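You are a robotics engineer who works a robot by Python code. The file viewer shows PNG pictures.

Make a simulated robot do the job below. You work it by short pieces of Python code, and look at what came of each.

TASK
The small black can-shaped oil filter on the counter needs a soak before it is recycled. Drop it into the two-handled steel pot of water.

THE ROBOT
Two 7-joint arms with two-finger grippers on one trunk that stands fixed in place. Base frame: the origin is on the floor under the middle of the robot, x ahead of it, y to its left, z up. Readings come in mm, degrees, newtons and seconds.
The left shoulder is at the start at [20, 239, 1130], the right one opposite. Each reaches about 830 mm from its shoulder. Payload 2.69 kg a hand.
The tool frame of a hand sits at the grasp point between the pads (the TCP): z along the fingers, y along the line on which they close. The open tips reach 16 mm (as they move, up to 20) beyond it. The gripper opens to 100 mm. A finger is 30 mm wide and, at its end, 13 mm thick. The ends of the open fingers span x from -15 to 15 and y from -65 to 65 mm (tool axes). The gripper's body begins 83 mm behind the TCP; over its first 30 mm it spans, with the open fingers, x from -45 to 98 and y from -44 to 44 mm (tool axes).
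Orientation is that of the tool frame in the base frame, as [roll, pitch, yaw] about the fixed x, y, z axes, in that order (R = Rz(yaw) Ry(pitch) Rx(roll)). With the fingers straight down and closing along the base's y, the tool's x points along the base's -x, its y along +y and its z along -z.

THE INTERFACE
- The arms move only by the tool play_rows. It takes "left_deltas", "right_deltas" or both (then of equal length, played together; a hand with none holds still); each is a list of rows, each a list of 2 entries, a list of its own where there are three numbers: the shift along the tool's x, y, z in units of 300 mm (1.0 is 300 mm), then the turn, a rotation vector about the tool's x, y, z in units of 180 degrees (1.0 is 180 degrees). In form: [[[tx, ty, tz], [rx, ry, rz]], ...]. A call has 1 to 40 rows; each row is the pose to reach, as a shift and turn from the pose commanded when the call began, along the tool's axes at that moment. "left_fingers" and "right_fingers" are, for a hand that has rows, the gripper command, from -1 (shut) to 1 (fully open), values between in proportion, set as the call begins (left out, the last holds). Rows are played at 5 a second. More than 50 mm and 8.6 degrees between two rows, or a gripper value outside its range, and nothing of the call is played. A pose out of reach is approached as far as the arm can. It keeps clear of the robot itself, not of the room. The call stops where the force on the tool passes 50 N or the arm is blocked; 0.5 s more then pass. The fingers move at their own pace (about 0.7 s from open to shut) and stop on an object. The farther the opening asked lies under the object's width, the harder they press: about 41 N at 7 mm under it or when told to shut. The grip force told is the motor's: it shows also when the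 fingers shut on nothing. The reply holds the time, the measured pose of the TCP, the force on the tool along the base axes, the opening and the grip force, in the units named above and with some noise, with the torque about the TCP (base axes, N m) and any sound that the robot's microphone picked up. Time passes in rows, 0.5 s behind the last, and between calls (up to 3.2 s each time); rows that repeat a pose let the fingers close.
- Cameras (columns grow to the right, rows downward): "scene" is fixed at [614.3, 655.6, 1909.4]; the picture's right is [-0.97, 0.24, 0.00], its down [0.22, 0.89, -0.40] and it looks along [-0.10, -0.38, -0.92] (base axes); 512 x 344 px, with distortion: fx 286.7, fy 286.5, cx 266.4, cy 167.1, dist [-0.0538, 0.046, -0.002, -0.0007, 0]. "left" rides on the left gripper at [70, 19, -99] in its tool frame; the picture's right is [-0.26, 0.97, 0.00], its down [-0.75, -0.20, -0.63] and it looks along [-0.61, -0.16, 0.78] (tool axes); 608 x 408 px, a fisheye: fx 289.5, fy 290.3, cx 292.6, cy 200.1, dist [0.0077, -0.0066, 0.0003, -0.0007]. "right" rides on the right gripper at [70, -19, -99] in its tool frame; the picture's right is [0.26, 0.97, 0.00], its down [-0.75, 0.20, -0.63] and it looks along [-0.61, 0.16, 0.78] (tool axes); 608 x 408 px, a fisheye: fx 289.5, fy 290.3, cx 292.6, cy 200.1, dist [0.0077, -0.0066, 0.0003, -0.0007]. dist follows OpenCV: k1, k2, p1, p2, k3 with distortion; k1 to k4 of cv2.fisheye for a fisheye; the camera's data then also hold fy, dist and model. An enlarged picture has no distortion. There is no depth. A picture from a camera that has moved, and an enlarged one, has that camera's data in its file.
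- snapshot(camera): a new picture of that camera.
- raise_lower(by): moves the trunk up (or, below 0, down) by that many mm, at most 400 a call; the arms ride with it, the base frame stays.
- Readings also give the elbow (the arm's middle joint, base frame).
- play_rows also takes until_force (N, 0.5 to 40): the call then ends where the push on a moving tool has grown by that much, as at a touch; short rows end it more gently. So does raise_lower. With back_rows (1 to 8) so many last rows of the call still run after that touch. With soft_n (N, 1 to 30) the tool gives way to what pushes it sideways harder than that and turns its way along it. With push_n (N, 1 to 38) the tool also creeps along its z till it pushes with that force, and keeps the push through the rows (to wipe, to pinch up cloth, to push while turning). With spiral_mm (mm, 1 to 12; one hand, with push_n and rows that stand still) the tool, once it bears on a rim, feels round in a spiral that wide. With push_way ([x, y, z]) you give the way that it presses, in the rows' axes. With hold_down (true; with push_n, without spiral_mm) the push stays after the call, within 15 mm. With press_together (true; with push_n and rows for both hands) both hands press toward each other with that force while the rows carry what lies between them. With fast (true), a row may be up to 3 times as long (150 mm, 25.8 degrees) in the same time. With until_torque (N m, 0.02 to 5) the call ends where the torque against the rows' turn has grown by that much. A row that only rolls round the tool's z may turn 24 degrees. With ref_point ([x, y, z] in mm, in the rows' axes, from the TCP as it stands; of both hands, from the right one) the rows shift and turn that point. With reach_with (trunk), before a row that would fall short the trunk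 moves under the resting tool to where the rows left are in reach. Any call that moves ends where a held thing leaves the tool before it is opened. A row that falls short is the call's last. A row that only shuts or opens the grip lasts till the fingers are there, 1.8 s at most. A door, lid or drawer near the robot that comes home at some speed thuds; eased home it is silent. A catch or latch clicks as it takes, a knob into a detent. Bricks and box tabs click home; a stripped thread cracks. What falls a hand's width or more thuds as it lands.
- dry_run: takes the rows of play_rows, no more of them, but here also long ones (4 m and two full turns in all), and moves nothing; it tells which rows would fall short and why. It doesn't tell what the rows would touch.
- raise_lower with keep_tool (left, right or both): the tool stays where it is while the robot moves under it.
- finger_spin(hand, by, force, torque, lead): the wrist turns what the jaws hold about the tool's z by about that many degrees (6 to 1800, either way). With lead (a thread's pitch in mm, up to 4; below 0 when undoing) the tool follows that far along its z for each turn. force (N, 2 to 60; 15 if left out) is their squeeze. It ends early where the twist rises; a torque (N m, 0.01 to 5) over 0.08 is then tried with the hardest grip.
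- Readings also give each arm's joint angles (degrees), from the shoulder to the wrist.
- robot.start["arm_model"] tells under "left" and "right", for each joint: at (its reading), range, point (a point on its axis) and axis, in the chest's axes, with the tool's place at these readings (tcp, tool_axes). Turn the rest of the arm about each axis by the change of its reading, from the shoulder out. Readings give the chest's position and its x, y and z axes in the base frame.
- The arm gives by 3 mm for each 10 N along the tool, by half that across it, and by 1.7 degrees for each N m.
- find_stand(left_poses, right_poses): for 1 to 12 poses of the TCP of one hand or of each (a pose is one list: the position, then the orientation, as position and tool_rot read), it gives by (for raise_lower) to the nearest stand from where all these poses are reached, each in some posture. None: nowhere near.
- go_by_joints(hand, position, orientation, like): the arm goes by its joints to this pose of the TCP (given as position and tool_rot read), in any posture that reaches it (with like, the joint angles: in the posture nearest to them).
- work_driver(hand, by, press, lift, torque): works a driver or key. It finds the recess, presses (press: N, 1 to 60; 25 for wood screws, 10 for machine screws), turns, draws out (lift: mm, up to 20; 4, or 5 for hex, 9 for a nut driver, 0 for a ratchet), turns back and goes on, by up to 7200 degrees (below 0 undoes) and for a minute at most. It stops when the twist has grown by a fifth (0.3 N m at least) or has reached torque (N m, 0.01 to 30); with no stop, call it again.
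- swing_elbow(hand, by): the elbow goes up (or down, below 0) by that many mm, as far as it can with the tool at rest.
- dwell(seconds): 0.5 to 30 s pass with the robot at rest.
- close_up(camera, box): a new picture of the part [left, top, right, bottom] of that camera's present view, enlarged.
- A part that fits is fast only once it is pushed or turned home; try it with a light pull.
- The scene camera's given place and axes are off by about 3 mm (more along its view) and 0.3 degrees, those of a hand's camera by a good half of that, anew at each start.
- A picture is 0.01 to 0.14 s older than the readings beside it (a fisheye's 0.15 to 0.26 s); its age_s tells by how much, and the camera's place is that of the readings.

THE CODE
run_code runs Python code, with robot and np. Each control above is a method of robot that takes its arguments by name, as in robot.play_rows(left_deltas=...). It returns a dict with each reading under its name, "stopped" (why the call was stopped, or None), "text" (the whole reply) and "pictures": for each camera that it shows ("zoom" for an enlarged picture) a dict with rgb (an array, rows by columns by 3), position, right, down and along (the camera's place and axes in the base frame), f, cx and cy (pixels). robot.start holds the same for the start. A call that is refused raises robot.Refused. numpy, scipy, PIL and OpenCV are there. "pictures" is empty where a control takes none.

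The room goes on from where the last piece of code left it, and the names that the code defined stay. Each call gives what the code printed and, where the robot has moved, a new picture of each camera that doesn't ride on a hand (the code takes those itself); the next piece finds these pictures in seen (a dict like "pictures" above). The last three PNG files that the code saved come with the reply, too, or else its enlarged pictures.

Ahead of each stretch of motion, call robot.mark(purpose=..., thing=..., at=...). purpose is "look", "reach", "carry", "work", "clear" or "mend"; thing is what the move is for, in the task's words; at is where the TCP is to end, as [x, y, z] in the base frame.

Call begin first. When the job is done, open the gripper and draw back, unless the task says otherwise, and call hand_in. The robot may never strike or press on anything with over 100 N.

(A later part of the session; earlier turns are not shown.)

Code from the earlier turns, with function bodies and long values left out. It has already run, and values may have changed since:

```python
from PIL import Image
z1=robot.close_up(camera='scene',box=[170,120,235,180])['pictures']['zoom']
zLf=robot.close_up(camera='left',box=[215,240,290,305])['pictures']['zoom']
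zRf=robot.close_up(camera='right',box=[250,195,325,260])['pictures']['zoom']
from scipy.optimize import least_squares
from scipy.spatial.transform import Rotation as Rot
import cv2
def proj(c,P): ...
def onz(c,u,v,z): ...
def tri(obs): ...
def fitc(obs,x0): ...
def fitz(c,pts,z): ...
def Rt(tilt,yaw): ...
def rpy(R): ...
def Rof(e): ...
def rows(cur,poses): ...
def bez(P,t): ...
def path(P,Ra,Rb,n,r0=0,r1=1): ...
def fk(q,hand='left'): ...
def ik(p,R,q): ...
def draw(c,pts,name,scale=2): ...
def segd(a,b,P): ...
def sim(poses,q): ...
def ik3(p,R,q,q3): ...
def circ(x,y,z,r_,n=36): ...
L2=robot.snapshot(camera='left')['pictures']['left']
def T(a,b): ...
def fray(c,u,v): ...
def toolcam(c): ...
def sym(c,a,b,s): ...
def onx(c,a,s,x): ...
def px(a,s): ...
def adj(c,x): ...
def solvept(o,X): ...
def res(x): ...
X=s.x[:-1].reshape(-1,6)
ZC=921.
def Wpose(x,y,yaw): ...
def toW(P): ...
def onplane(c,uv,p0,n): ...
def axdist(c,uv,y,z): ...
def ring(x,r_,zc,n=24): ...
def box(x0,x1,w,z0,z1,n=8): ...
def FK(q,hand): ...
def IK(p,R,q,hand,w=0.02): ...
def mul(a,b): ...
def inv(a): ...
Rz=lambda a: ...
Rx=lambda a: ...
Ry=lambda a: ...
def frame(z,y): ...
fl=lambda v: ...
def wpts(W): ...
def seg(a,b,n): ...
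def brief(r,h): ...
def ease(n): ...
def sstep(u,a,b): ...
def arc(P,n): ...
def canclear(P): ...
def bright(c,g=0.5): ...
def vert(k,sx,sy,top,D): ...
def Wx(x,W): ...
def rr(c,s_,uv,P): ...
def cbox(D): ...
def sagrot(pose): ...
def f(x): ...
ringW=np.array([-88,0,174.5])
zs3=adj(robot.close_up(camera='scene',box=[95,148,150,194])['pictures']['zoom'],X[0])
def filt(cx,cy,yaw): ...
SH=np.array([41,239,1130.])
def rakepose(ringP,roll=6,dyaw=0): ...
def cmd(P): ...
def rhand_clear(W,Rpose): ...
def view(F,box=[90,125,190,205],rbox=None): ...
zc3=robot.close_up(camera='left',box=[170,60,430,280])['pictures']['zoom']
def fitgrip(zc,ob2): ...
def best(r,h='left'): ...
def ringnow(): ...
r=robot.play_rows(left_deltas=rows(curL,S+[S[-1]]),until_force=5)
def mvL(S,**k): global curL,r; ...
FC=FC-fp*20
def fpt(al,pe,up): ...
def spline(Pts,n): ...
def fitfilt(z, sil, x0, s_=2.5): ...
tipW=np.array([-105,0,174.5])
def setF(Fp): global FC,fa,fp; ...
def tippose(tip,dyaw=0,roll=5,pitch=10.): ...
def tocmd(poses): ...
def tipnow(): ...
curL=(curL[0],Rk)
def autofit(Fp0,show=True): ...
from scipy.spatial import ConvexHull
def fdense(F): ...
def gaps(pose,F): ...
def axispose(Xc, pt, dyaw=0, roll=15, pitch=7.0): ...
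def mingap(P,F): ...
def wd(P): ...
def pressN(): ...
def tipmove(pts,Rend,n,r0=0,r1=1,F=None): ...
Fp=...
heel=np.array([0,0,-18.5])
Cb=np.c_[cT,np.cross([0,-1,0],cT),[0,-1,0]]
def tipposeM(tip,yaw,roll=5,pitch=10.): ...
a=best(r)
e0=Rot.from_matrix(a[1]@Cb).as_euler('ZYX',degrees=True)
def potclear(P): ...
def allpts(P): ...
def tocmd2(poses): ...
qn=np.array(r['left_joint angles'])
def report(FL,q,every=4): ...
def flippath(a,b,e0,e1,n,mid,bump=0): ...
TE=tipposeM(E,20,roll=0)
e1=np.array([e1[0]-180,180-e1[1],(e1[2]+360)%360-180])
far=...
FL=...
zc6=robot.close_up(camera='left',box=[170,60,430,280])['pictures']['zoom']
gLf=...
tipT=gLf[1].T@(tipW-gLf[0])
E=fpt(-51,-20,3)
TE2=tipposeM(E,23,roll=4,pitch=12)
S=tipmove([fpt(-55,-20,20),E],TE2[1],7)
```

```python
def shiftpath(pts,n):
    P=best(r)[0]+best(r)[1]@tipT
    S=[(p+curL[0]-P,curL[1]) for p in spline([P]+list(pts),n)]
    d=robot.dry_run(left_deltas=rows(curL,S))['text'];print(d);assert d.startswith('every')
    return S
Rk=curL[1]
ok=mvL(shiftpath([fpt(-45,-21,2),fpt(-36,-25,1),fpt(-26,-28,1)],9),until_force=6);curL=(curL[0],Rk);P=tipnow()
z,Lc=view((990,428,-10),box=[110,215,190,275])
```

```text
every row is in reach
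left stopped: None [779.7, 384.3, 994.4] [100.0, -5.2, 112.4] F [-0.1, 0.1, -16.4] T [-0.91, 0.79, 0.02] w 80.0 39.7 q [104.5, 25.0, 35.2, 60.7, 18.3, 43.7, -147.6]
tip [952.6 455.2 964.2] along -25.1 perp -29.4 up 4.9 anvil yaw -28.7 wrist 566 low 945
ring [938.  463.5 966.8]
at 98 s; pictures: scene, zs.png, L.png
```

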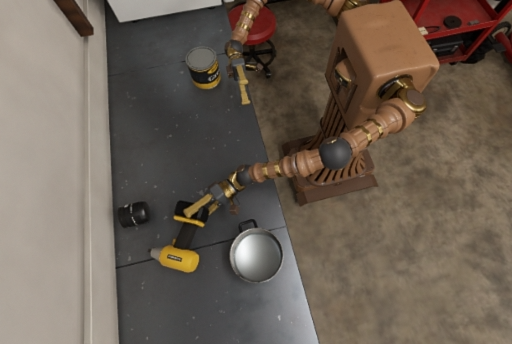

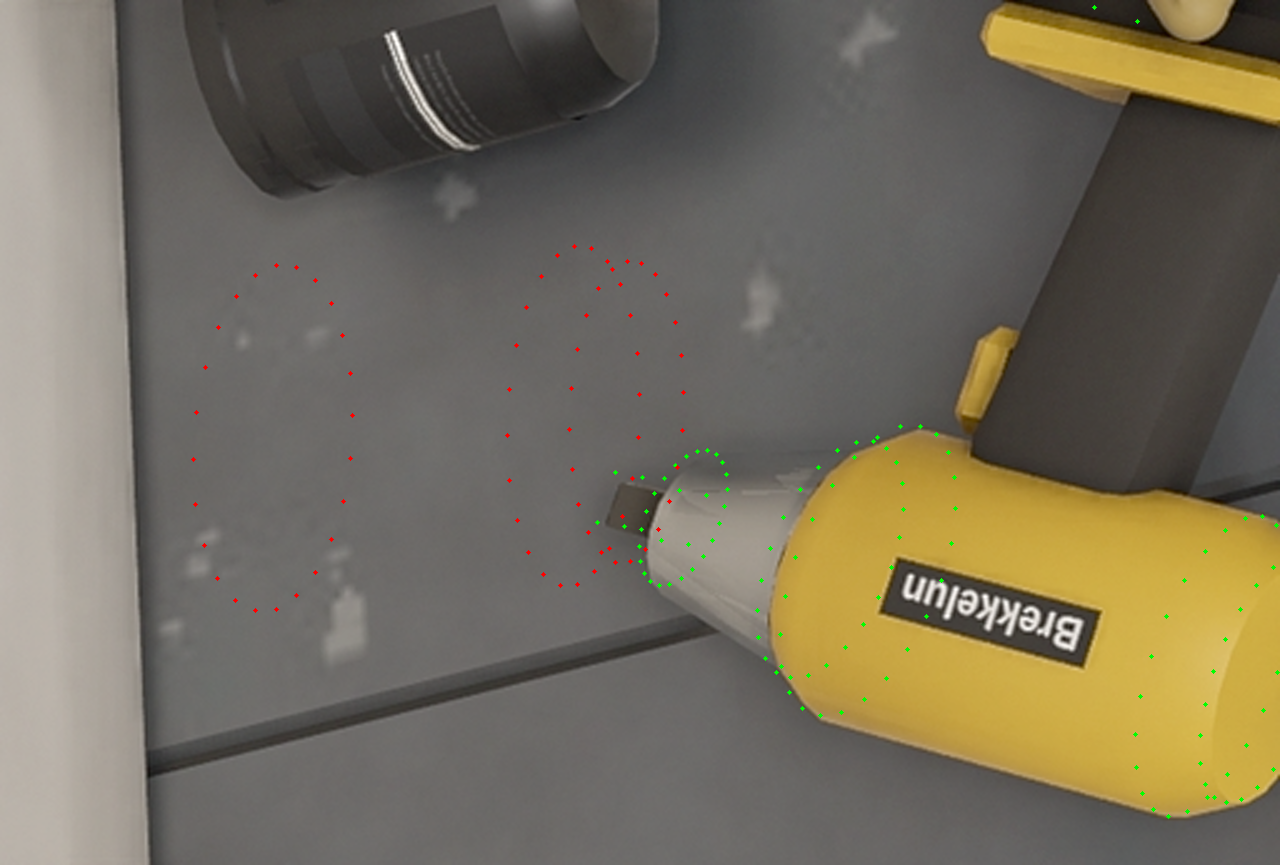

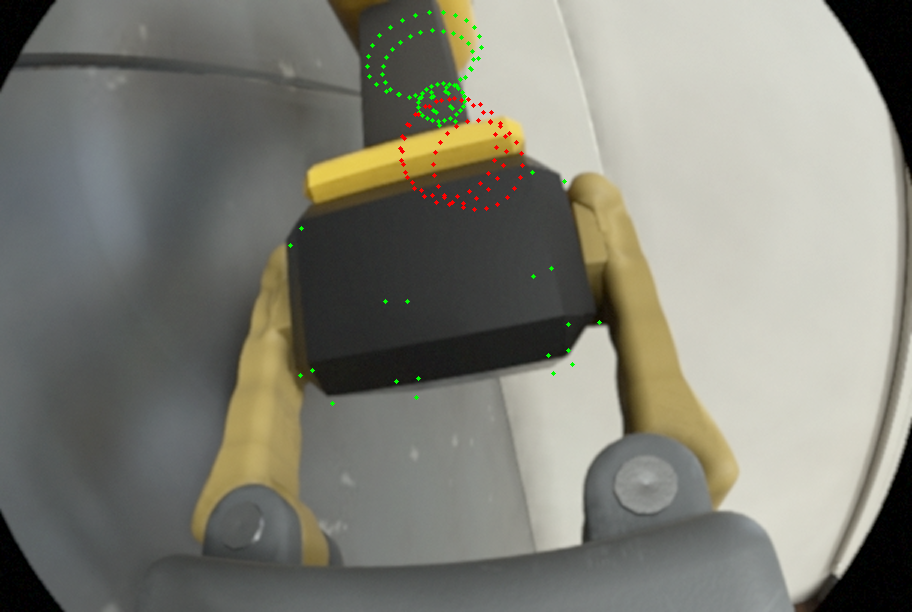

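```python
S3_=robot.snapshot(camera='scene')['pictures']['scene'];draw(S3_,[],'S3.png')
z=adj(robot.close_up(camera='scene',box=[95,160,195,240])['pictures']['zoom'],X[0]);draw(bright(z,.7),[(filt(992,300,4),(255,0,0))],'zs.png',2.5)
```

```text
at 98 s; pictures: S3.png, zs.png
```

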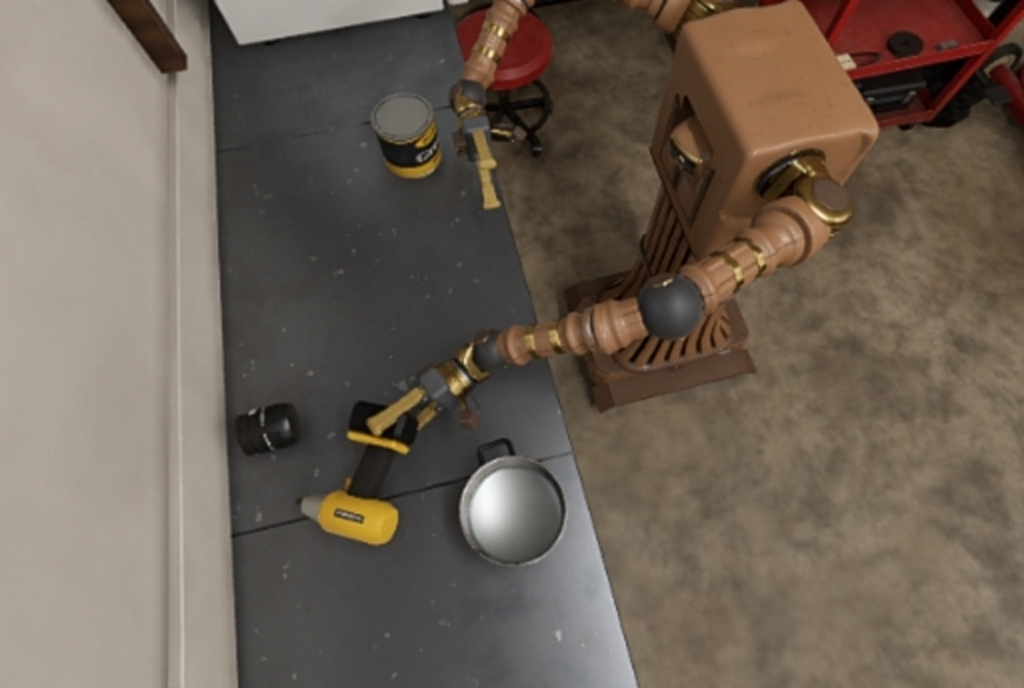

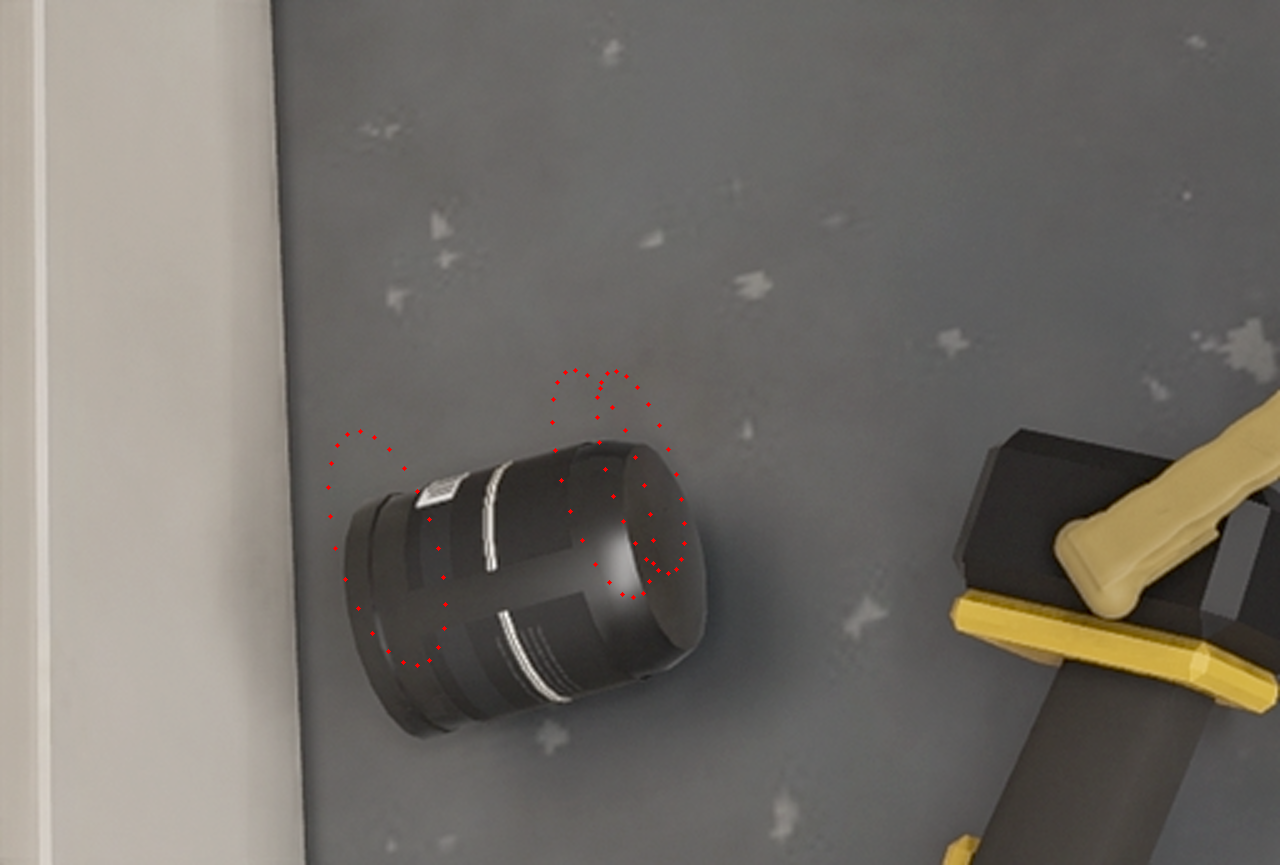

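```python
Fp,e=fitfilt(z,[(345,565),(360,508),(395,492),(590,441),(643,445),(688,510),(707,595),(697,647),(655,675),(420,738),(385,705),(355,635)],[989,325,3]);print(Fp,e);setF(Fp)
def simpush(traj,T,mub,mut,sig,crr=0.012,dt=2e-4):
    # units mm, mass 1; x along the first axis, y to the left
    g=9810.;p=np.zeros(2);v=np.zeros(2);th=om=ws=0.;Iz=1000.;Ir=0.6
    for t in np.arange(0,T,dt):
        a=np.array([np.cos(th),np.sin(th)]);l=np.array([-a[1],a[0]])
        q=traj(t);qv=(traj(t+1e-3)-q)/1e-3;d=q-p;al,e=d@a,d@l
        F=np.zeros(2);Mz=0;Mr=0;Fz=0
        pen1=(al+41+(33.6-abs(e))*np.tan(sig))*np.cos(sig);pen2=(33.6+(al+41)*.3-abs(e))*.96
        if pen1>0 and pen2>0 and abs(e)<38:
            n,pen=(np.cos(sig)*a-np.sign(e)*np.sin(sig)*l,pen1) if pen1<pen2 else (.29*a-np.sign(e)*.96*l,pen2)
            N=pen*30000;tt=np.array([-n[1],n[0]])
            rel=qv-(v+om*np.array([-d[1],d[0]]));s=np.array([rel@tt,ws*e/38]);N=max(0,N+250*(rel@n))
            f=mut*N*s/np.sqrt(s@s+4);Fc=N*n+f[0]*tt;F+=Fc;Mz+=d[0]*Fc[1]-d[1]*Fc[0];Mr+=-f[1]*e/38;Fz=f[1]
        fb=np.clip(.42+(F@a)/g*38/64,0,1)
        for s_,w_ in ((-26,1-fb),(38,fb)):
            sl=v+om*s_*l-ws*l;f=-mub*w_*(g-Fz)*sl/np.sqrt(sl@sl+9);F=F+f;Mz+=s_*(f@l);Mr+=-(f@l)
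        Mr-=crr*g*ws/np.sqrt(ws*ws+1)
        v+=F*dt;om+=Mz/Iz*dt;ws+=Mr/Ir*dt;p+=v*dt;th+=om*dt
        if pen1>0 and pen2>0 and abs(e)<38: last=(round(p[0]),round(p[1]),round(np.degrees(th)),round(v@l))
    return last,(round(p[0]),round(p[1]),round(np.degrees(th)))
slow=lambda t:np.array([np.interp(t,[0,.4,1.,1.9],[-47,-42,-33,-22]),np.interp(t,[0,.4,1.,1.9],[23,24,28,32])])
for mub,mut,sig in [(.2,.2,0),(.2,.2,9),(.1,.1,9),(.6,.1,9),(.6,.2,9),(.3,.2,16),(.6,.6,0),(1.,.2,0),(1,1,9)]:
    print(mub,mut,sig,simpush(slow,2.4,mub,mut,np.radians(sig)))
```

```text
[987.42408055 325.57171335   1.85077391] [0.8 0.6 0.6 1.3 0.3 0.4 1.1 0.9 0.9 0.9 0.3 0.4]
0.2 0.2 0 ((12, -1, -14, 0), (12, -1, -14))
0.2 0.2 9 ((13, -3, -15, 0), (13, -3, -15))
0.1 0.1 9 ((12, -4, -15, -1), (12, -4, -15))
0.6 0.1 9 ((3, -10, -6, -22), (3, -14, -6))
0.6 0.2 9 ((12, -4, -16, 0), (12, -4, -16))
0.3 0.2 16 ((11, -9, -14, 0), (11, -9, -14))
0.6 0.6 0 ((13, 0, -13, 0), (13, 0, -13))
1.0 0.2 0 ((5, -4, -30, 0), (5, -4, -30))
1 1 9 ((13, -1, -16, 0), (13, -1, -16))
at 98 s; pictures: none, as the robot has not moved
```

```python
def enh(c,box,s_):
    a=c['rgb'][box[1]:box[3],box[0]:box[2]].astype(np.float32).mean(2);a=cv2.GaussianBlur(a,(0,0),1.2)
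    lo_,hi_=np.percentile(a,[2,90]);a=np.clip((a-lo_)/(hi_-lo_),0,1)*255
    return cv2.resize(a.astype(np.uint8),(600,500),interpolation=cv2.INTER_CUBIC)
ims=[enh(zLf,(140,290,450,510),2),enh(zRf,(140,280,450,510),2),enh(z1,(160,80,330,220),2),enh(zc3,(350,5,560,190),2)]
Image.fromarray(np.vstack([np.hstack(ims[:2]),np.hstack(ims[2:])])).save('dome.png')
Image.fromarray(cv2.resize(bright(zs3,.6)['rgb'][40:220,190:400],None,fx=5,fy=5,interpolation=cv2.INTER_CUBIC)).save('dome2.png')
Image.fromarray(cv2.resize(bright(L2,.8)['rgb'][150:290,190:410],None,fx=5,fy=5,interpolation=cv2.INTER_CUBIC)).save('dome3.png')
```

```text
at 98 s; pictures: dome.png, dome2.png, dome3.png
```

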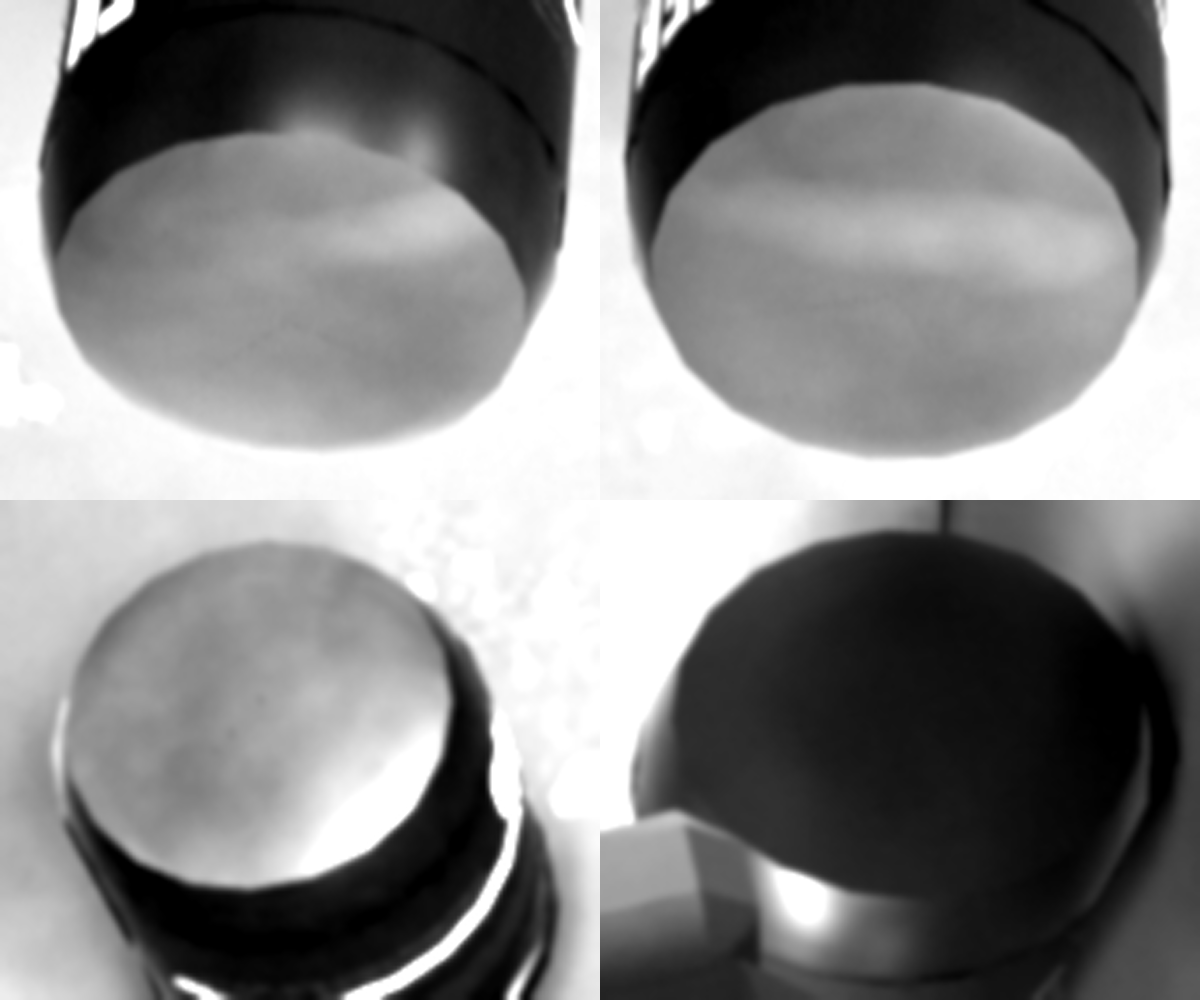

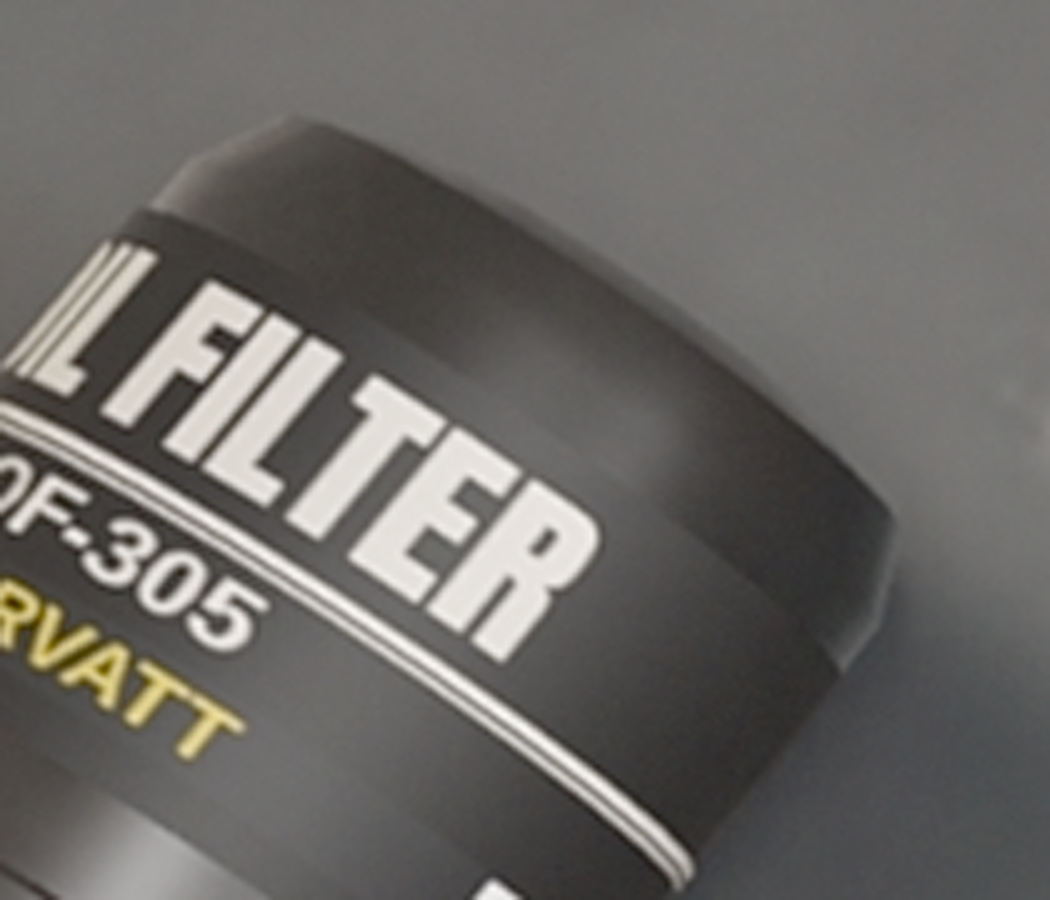

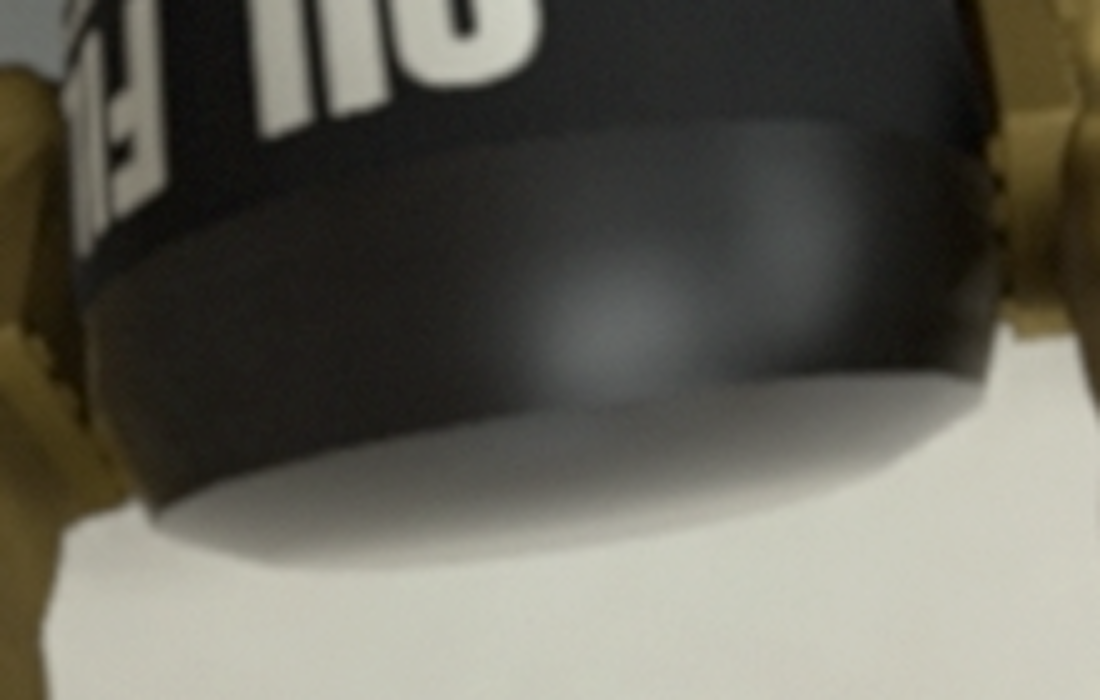

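```python
def simpush(traj,T,mub,mut,sig,crr=0.1,dt=2e-4):
    g=9810.;p=np.zeros(2);v=np.zeros(2);th=om=ws=0.;Iz=1000.;Ir=0.6;emax=0
    for t in np.arange(0,T,dt):
        a=np.array([np.cos(th),np.sin(th)]);l=np.array([-a[1],a[0]])
        q=traj(t);qv=(traj(t+1e-3)-q)/1e-3;d=q-p;al,e=d@a,d@l
        F=np.zeros(2);Mz=0;Mr=0;Fz=0
        pen=(al+45+(23-abs(e))*np.tan(sig))*np.cos(sig)
        if pen>0:
            emax=max(emax,e);n=np.cos(sig)*a-np.sign(e)*np.sin(sig)*l
            tt=np.array([-n[1],n[0]]);rel=qv-(v+om*np.array([-d[1],d[0]]));s=np.array([rel@tt,ws*e/38]);N=max(0,pen*30000+250*(rel@n))
            f=mut*N*s/np.sqrt(s@s+2);Fc=N*n+f[0]*tt;F+=Fc;Mz+=d[0]*Fc[1]-d[1]*Fc[0];Mr+=-f[1]*e/38;Fz=f[1]
        fb=np.clip(.41+(F@a)/g*38/67,0,1)
        for s_,w_ in ((-29,1-fb),(38,fb)):
            sl=v+om*s_*l-ws*l;f=-mub*w_*(g-Fz)*sl/np.sqrt(sl@sl+6);F=F+f;Mz+=s_*(f@l);Mr+=-(f@l)
        Mr-=crr*g*ws/np.sqrt(ws*ws+1)
        v+=F*dt;om+=Mz/Iz*dt;ws+=Mr/Ir*dt;p+=v*dt;th+=om*dt
    return round(p[0]),round(p[1]),round(np.degrees(th)),round(e),round(emax)
for b0,b1 in ((20,0),(28,8),(35,10)):
    ss=np.linspace(0,30,31);an=np.radians(np.interp(ss,[0,30],[b0,b1]));xs=-46+np.cumsum(np.cos(an));ys=16+np.cumsum(np.sin(an))
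    tr=lambda t:np.array([np.interp(t*30,ss,xs),np.interp(t*30,ss,ys)])
    print(b0,b1,[simpush(tr,1.05,mub,mut,np.radians(sig)) for mub,mut,sig in [(.25,.25,0),(.25,.2,4),(.6,.2,0),(.6,.2,4),(.6,.1,4),(.9,.25,3)]])
```

```text
20 0 [(25, -4, -13, 16, 16), (25, -5, -13, 16, 16), (25, -3, -12, 15, 16), (26, -3, -12, 16, 16), (26, -3, -12, 15, 16), (20, -9, -25, 13, 16)]
28 8 [(22, -2, -16, 16, 17), (23, -3, -16, 17, 17), (23, -1, -14, 16, 17), (23, -1, -14, 16, 16), (23, -1, -14, 16, 16), (18, -7, -28, 13, 16)]
35 10 [(21, -1, -17, 17, 17), (21, -2, -17, 17, 17), (21, 0, -15, 16, 17), (22, 0, -15, 16, 17), (22, 0, -15, 16, 17), (16, -6, -29, 13, 17)]
at 98 s; pictures: none, as the robot has not moved
```

```python
PROF=[(-46,0.1),(-45,23),(-40.5,33.6),(-29,37.9),(40,38.4)]
def filt(cx,cy,yaw):
    P=np.vstack([ring(x,r_,38.3,20) for x,r_ in PROF[1:]]);return np.array([cx,cy,ZC])+P@Rz(yaw).T
def fdense(F):
    xs,rs=np.array(PROF).T
    P=np.vstack([ring(x,np.interp(x,xs,rs),38.3,72) for x in np.r_[np.linspace(-46,-45,8),np.linspace(-44,40,57)]]+[ring(40,rr_,38.3,36) for rr_ in (5,12,20,27,33)])
    return np.array([F[0],F[1],ZC])+P@Rz(F[2]).T
P=tipnow()
E=fpt(-57,-11,6)
TE2=tipposeM(E,8,roll=4,pitch=12);print(potclear(allpts(TE2)),allpts(TE2)[:,2].min())
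S=tipmove([fpt(-62,-70,7),E],TE2[1],11,r0=.3)
ok=mvL(S);P=tipnow();print(gaps(best(r),Fp))
z,Lc=view(Fp,box=[110,188,186,242])
```

```text
tip [952.6 455.2 964.2] along -30.6 perp -130.7 up 4.9 anvil yaw -28.7 wrist 566 low 945
52 941.5535799383788
[(62.9, 564, 945), (58.1, 558, 945), (51.1, 550, 946), (44.5, 541, 946), (43.1, 529, 947), (36.4, 521, 947), (26.7, 516, 947), (15.9, 514, 947), (8.0, 514, 947), (5.5, 515, 946), (4.6, 515, 946)]
every row is in reach
left stopped: None [746.9, 312.3, 1000.4] [102.4, -4.0, 96.8] F [0.4, -0.6, -15.3] T [-0.67, 1.0, -0.01] w 80.0 39.8 q [111.3, 30.5, 36.1, 79.2, 5.5, 41.3, -142.5]
tip [931.1 333.7 961.9] along -56.1 perp -9.9 up 2.6 anvil yaw -44.6 wrist 517 low 943
{'body': 49.6, 'cone': 12.3, 'anvil': 3.9, 'batt': 104.3, 'handle': 82.6, 'trig': 68.6, 'hull': 5.2}
ring [919.3 345.8 965.2]
at 101 s; pictures: scene, zs.png, L.png
```

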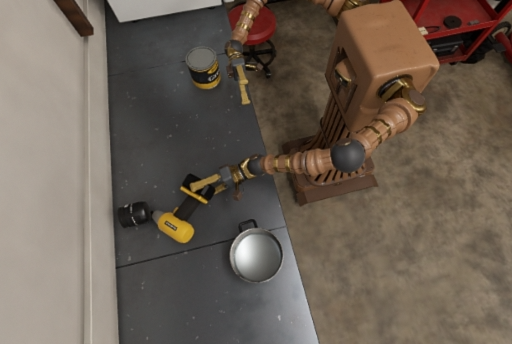

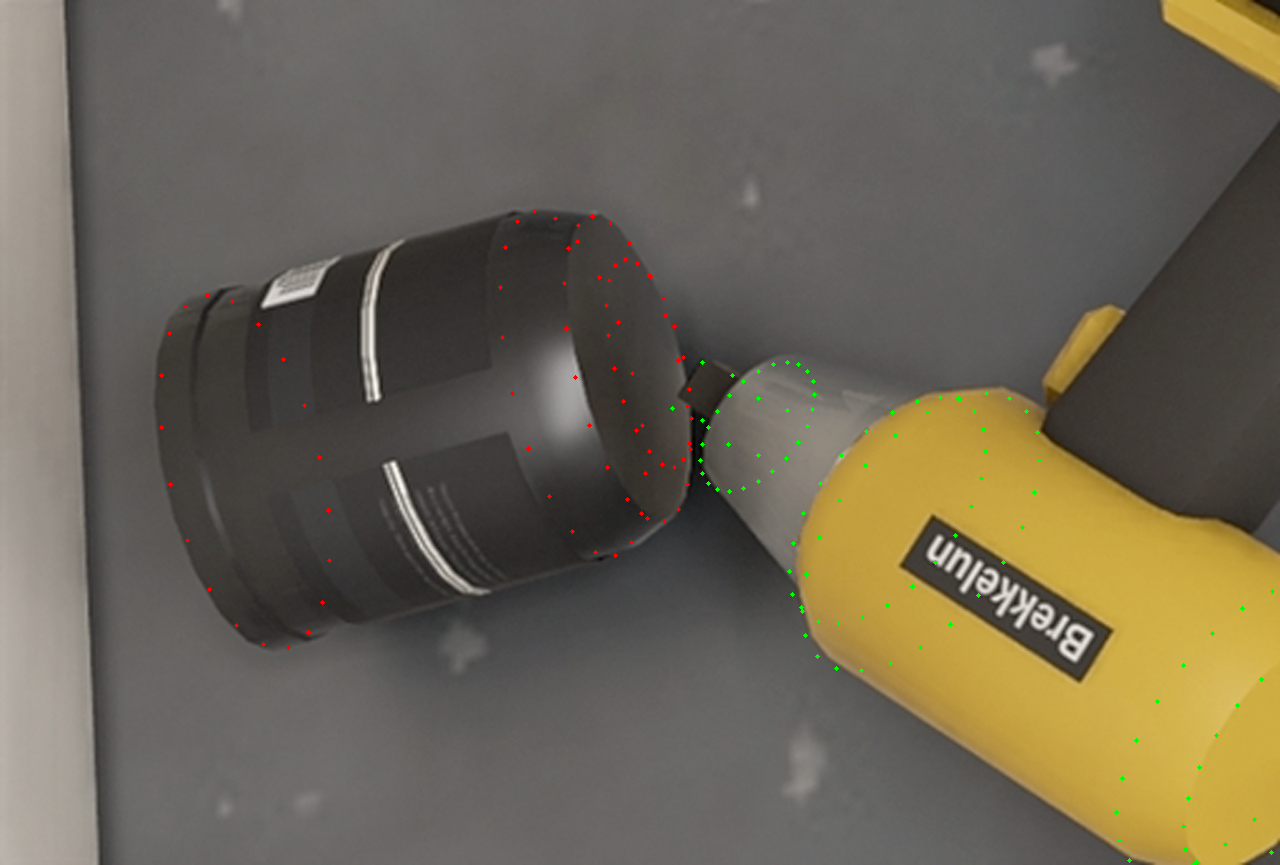

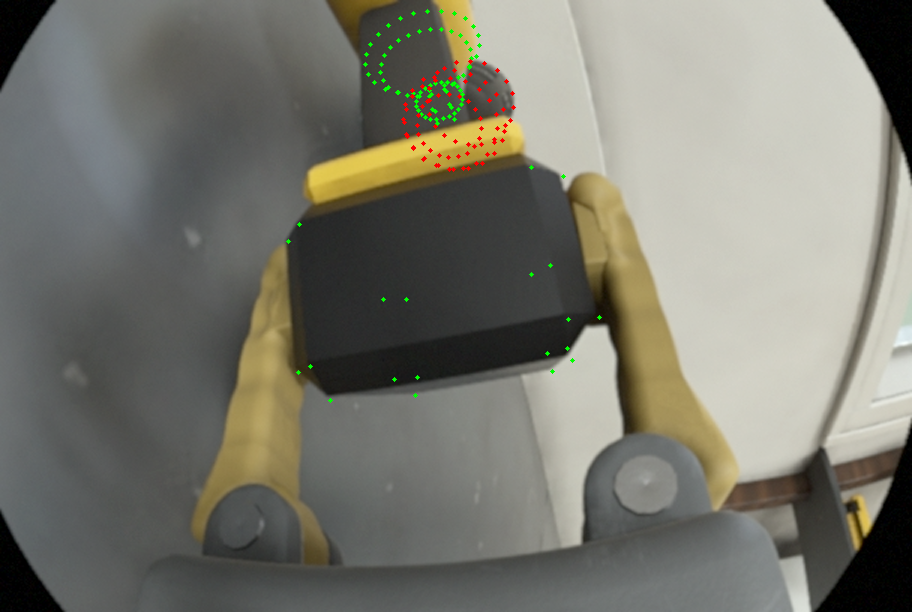

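```python
Rk=curL[1]
ok=mvL(shiftpath([fpt(-50,-13,4),fpt(-38,-20,4)],7),until_force=7);curL=(curL[0],Rk);P=tipnow()
z,Lc=view(Fp,box=[110,188,186,242])
```

```text
every row is in reach
left stopped: None [763.7, 321.6, 1003.3] [102.3, -3.9, 96.9] F [-0.8, 0.5, -16.1] T [-0.61, 0.97, 0.0] w 80.0 40.3 q [109.9, 29.1, 35.9, 73.1, 5.7, 37.1, -141.9]
tip [948.3 343.8 965.3] along -38.5 perp -19.5 up 6.0 anvil yaw -44.4 wrist 534 low 946
ring [936.1 355.3 968.3]
at 103 s; pictures: scene, zs.png, L.png
```

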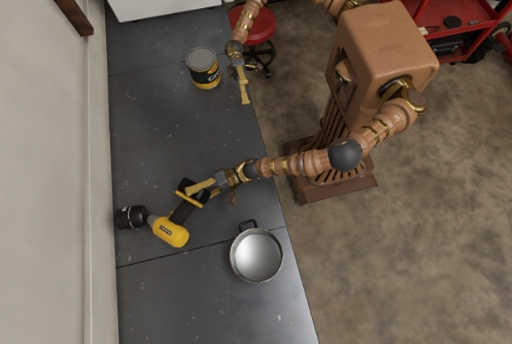

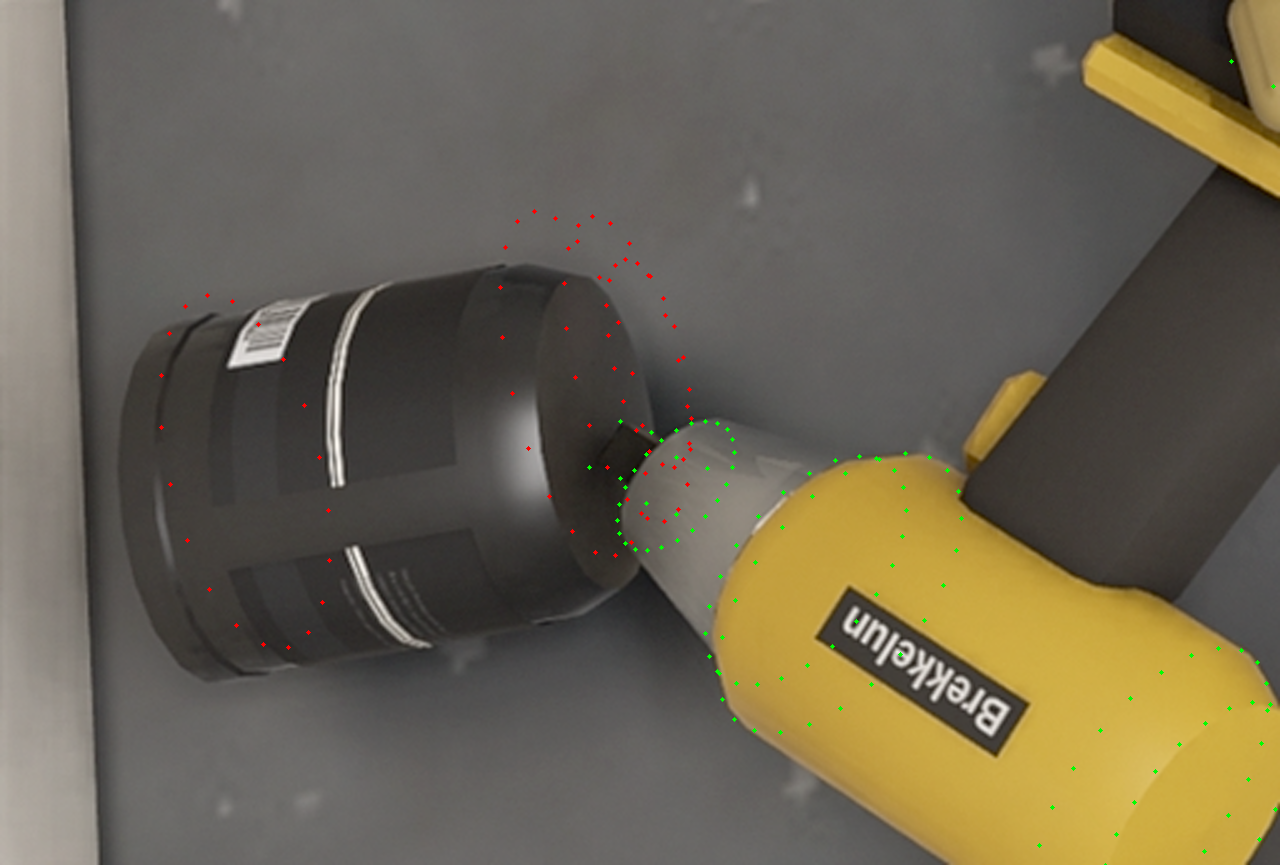

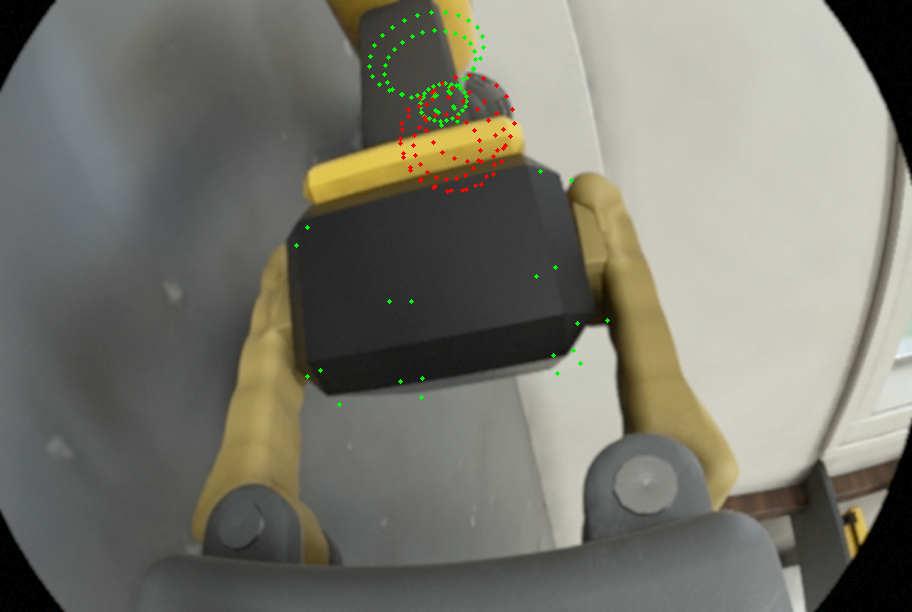

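```python
def fitfilt(z,sil,x0,s_=2.5):
    uv=np.array([px(a,s_) for a in sil]);P=np.vstack([ring(x,r_+.3,38.3,72) for x,r_ in PROF[1:]])
    def f(x):
        Q=proj(z,np.array([x[0],x[1],ZC])+P@Rz(x[2]).T);E=ConvexHull(Q).equations
        return (uv@E[:,:2].T+E[:,2]).max(1)
    s=least_squares(f,x0,diff_step=1e-5);return s.x,np.round(s.fun,1)
def radial():
    v=FC-SH;print('radial %.1f bearing %.1f rel %.1f'%(np.linalg.norm(v),np.degrees(np.arctan2(v[1],v[0])),Fp[2]-np.degrees(np.arctan2(v[1],v[0]))))
Fp,e=fitfilt(z,[(120,450),(135,365),(165,328),(215,313),(515,264),(592,278),(630,330),(652,425),(628,587),(575,612),(210,681),(165,640),(130,560)],[998,332,-5]);print(Fp,e);setF(Fp);radial();P=tipnow();print(gaps(best(r),Fp))
```

```text
[995.55709726 333.89969624  -3.88460099] [ 0.2  0.9 -0.6 -0.2 -0.   0.7  1.2 -1.   1.4 -0.8  0.2 -0.4  0.5]
radial 974.3 bearing 5.7 rel -9.6
tip [948.3 343.8 965.3] along -47.8 perp -6.7 up 6.0 anvil yaw -44.4 wrist 534 low 946
{'body': 44.7, 'cone': 6.9, 'anvil': -1.1, 'batt': 96.7, 'handle': 77.7, 'trig': 63.7, 'hull': -1.3}
at 103 s; pictures: none, as the robot has not moved
```

```python
Rk=curL[1]
ok=mvL(shiftpath([fpt(-53,-9,5),fpt(-53,-15,4),fpt(-48,-16,4),fpt(-39,-19.5,4),fpt(-29,-22,4)],11),until_force=7);curL=(curL[0],Rk);P=tipnow()
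z,Lc=view(Fp,box=[104,188,180,242])
```

```text
every row is in reach
left stopped: None [783.7, 336.7, 999.0] [102.4, -3.8, 97.2] F [-0.9, 1.1, -16.2] T [-0.66, 1.02, 0.11] w 80.0 40.5 q [106.9, 27.5, 36.0, 65.2, 5.0, 32.1, -140.6]
tip [967.6 358.6 960. ] along -29.6 perp -22.7 up 0.7 anvil yaw -44.3 wrist 555 low 941
ring [955.9 371.3 963.7]
at 107 s; pictures: scene, zs.png, L.png
```

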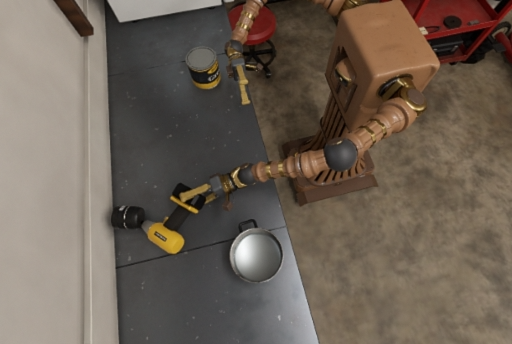

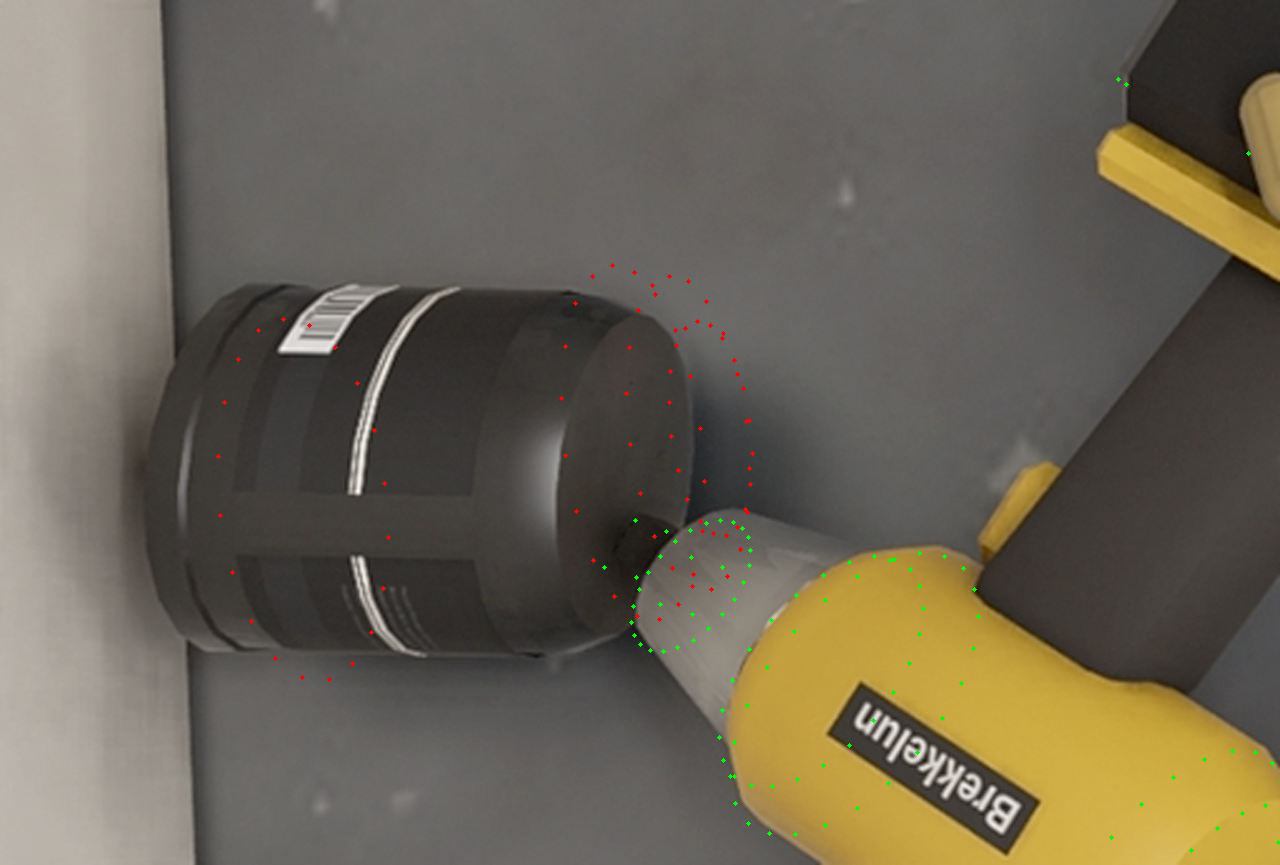

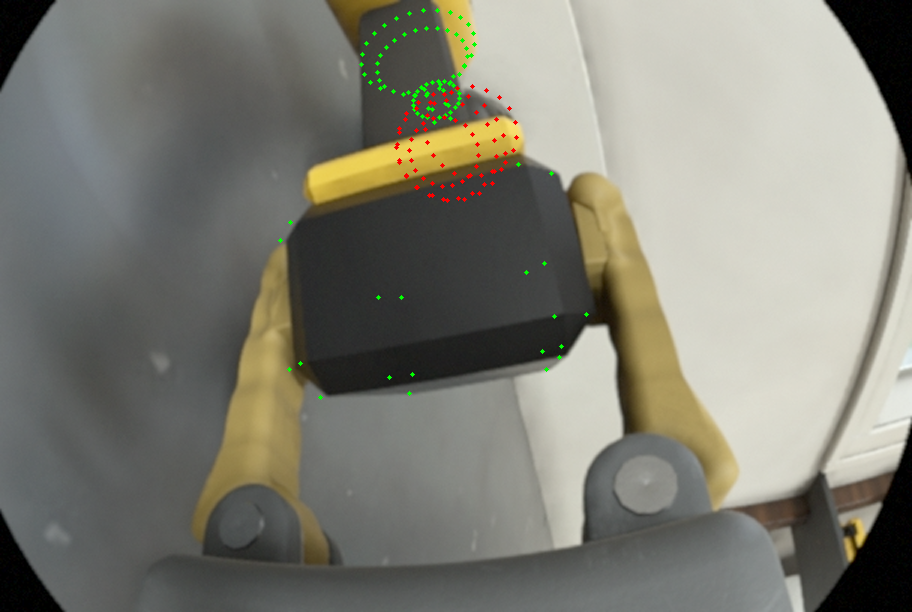

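```python
Fp,e=fitfilt(z,[(146,480),(160,400),(195,322),(245,286),(290,283),(570,291),(652,318),(683,362),(693,440),(600,638),(545,657),(205,650),(160,600)],[1008,335,-16]);print(Fp,e);setF(Fp);radial();P=tipnow();print(gaps(best(r),Fp))
for al in (-30,-25,-20):
    T3=tipposeM(fpt(al,-44,2),8.5,roll=3,pitch=10.5);print(al,gaps(T3,Fp),wd(T3),allpts(T3)[:,2].min(),potclear(allpts(T3)))
```

```text
[1008.89498982  331.61379614  -15.3081782 ] [-0.2  0.3  1.3 -0.2  0.1 -0.  -0.   1.   0.9 -0.4  0.5  0.6  0.5]
radial 987.2 bearing 5.5 rel -20.8
tip [967.6 358.6 960. ] along -47.0 perp -15.1 up 0.7 anvil yaw -44.3 wrist 555 low 941
{'body': 51.7, 'cone': 12.7, 'anvil': -1.1, 'batt': 90.3, 'handle': 84.7, 'trig': 70.7, 'hull': -1.3}
-30 {'body': 51.2, 'cone': 12.2, 'anvil': 1.8, 'batt': 76.6, 'handle': 84.2, 'trig': 70.2, 'hull': -1.0} 582 932.9320158387435 35
-25 {'body': 46.8, 'cone': 7.8, 'anvil': 0.8, 'batt': 72.2, 'handle': 79.8, 'trig': 65.8, 'hull': -4.4} 586 932.9320158387435 38
-20 {'body': 42.5, 'cone': 4.4, 'anvil': 0.9, 'batt': 67.9, 'handle': 75.5, 'trig': 61.5, 'hull': -7.7} 591 932.9320158387435 42
at 107 s; pictures: none, as the robot has not moved
```

```python
Rk=curL[1]
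ok=mvL(shiftpath([fpt(-39.5,-17.5,1)],4),until_force=7);curL=(curL[0],Rk);P=tipnow()
z,Lc=view((1014.5,330,-20.5),box=[104,188,180,242])
```

```text
every row is in reach
left stopped: None [791.3, 337.4, 997.7] [102.4, -3.8, 97.1] F [-0.7, -0.2, -15.7] T [-0.65, 1.02, 0.03] w 80.0 40.2 q [105.8, 26.4, 36.1, 61.8, 5.3, 30.1, -140.4]
tip [975.5 359.4 959.6] along -39.5 perp -18.0 up 0.3 anvil yaw -44.4 wrist 563 low 941
ring [963.5 371.7 962.4]
at 109 s; pictures: scene, zs.png, L.png
```

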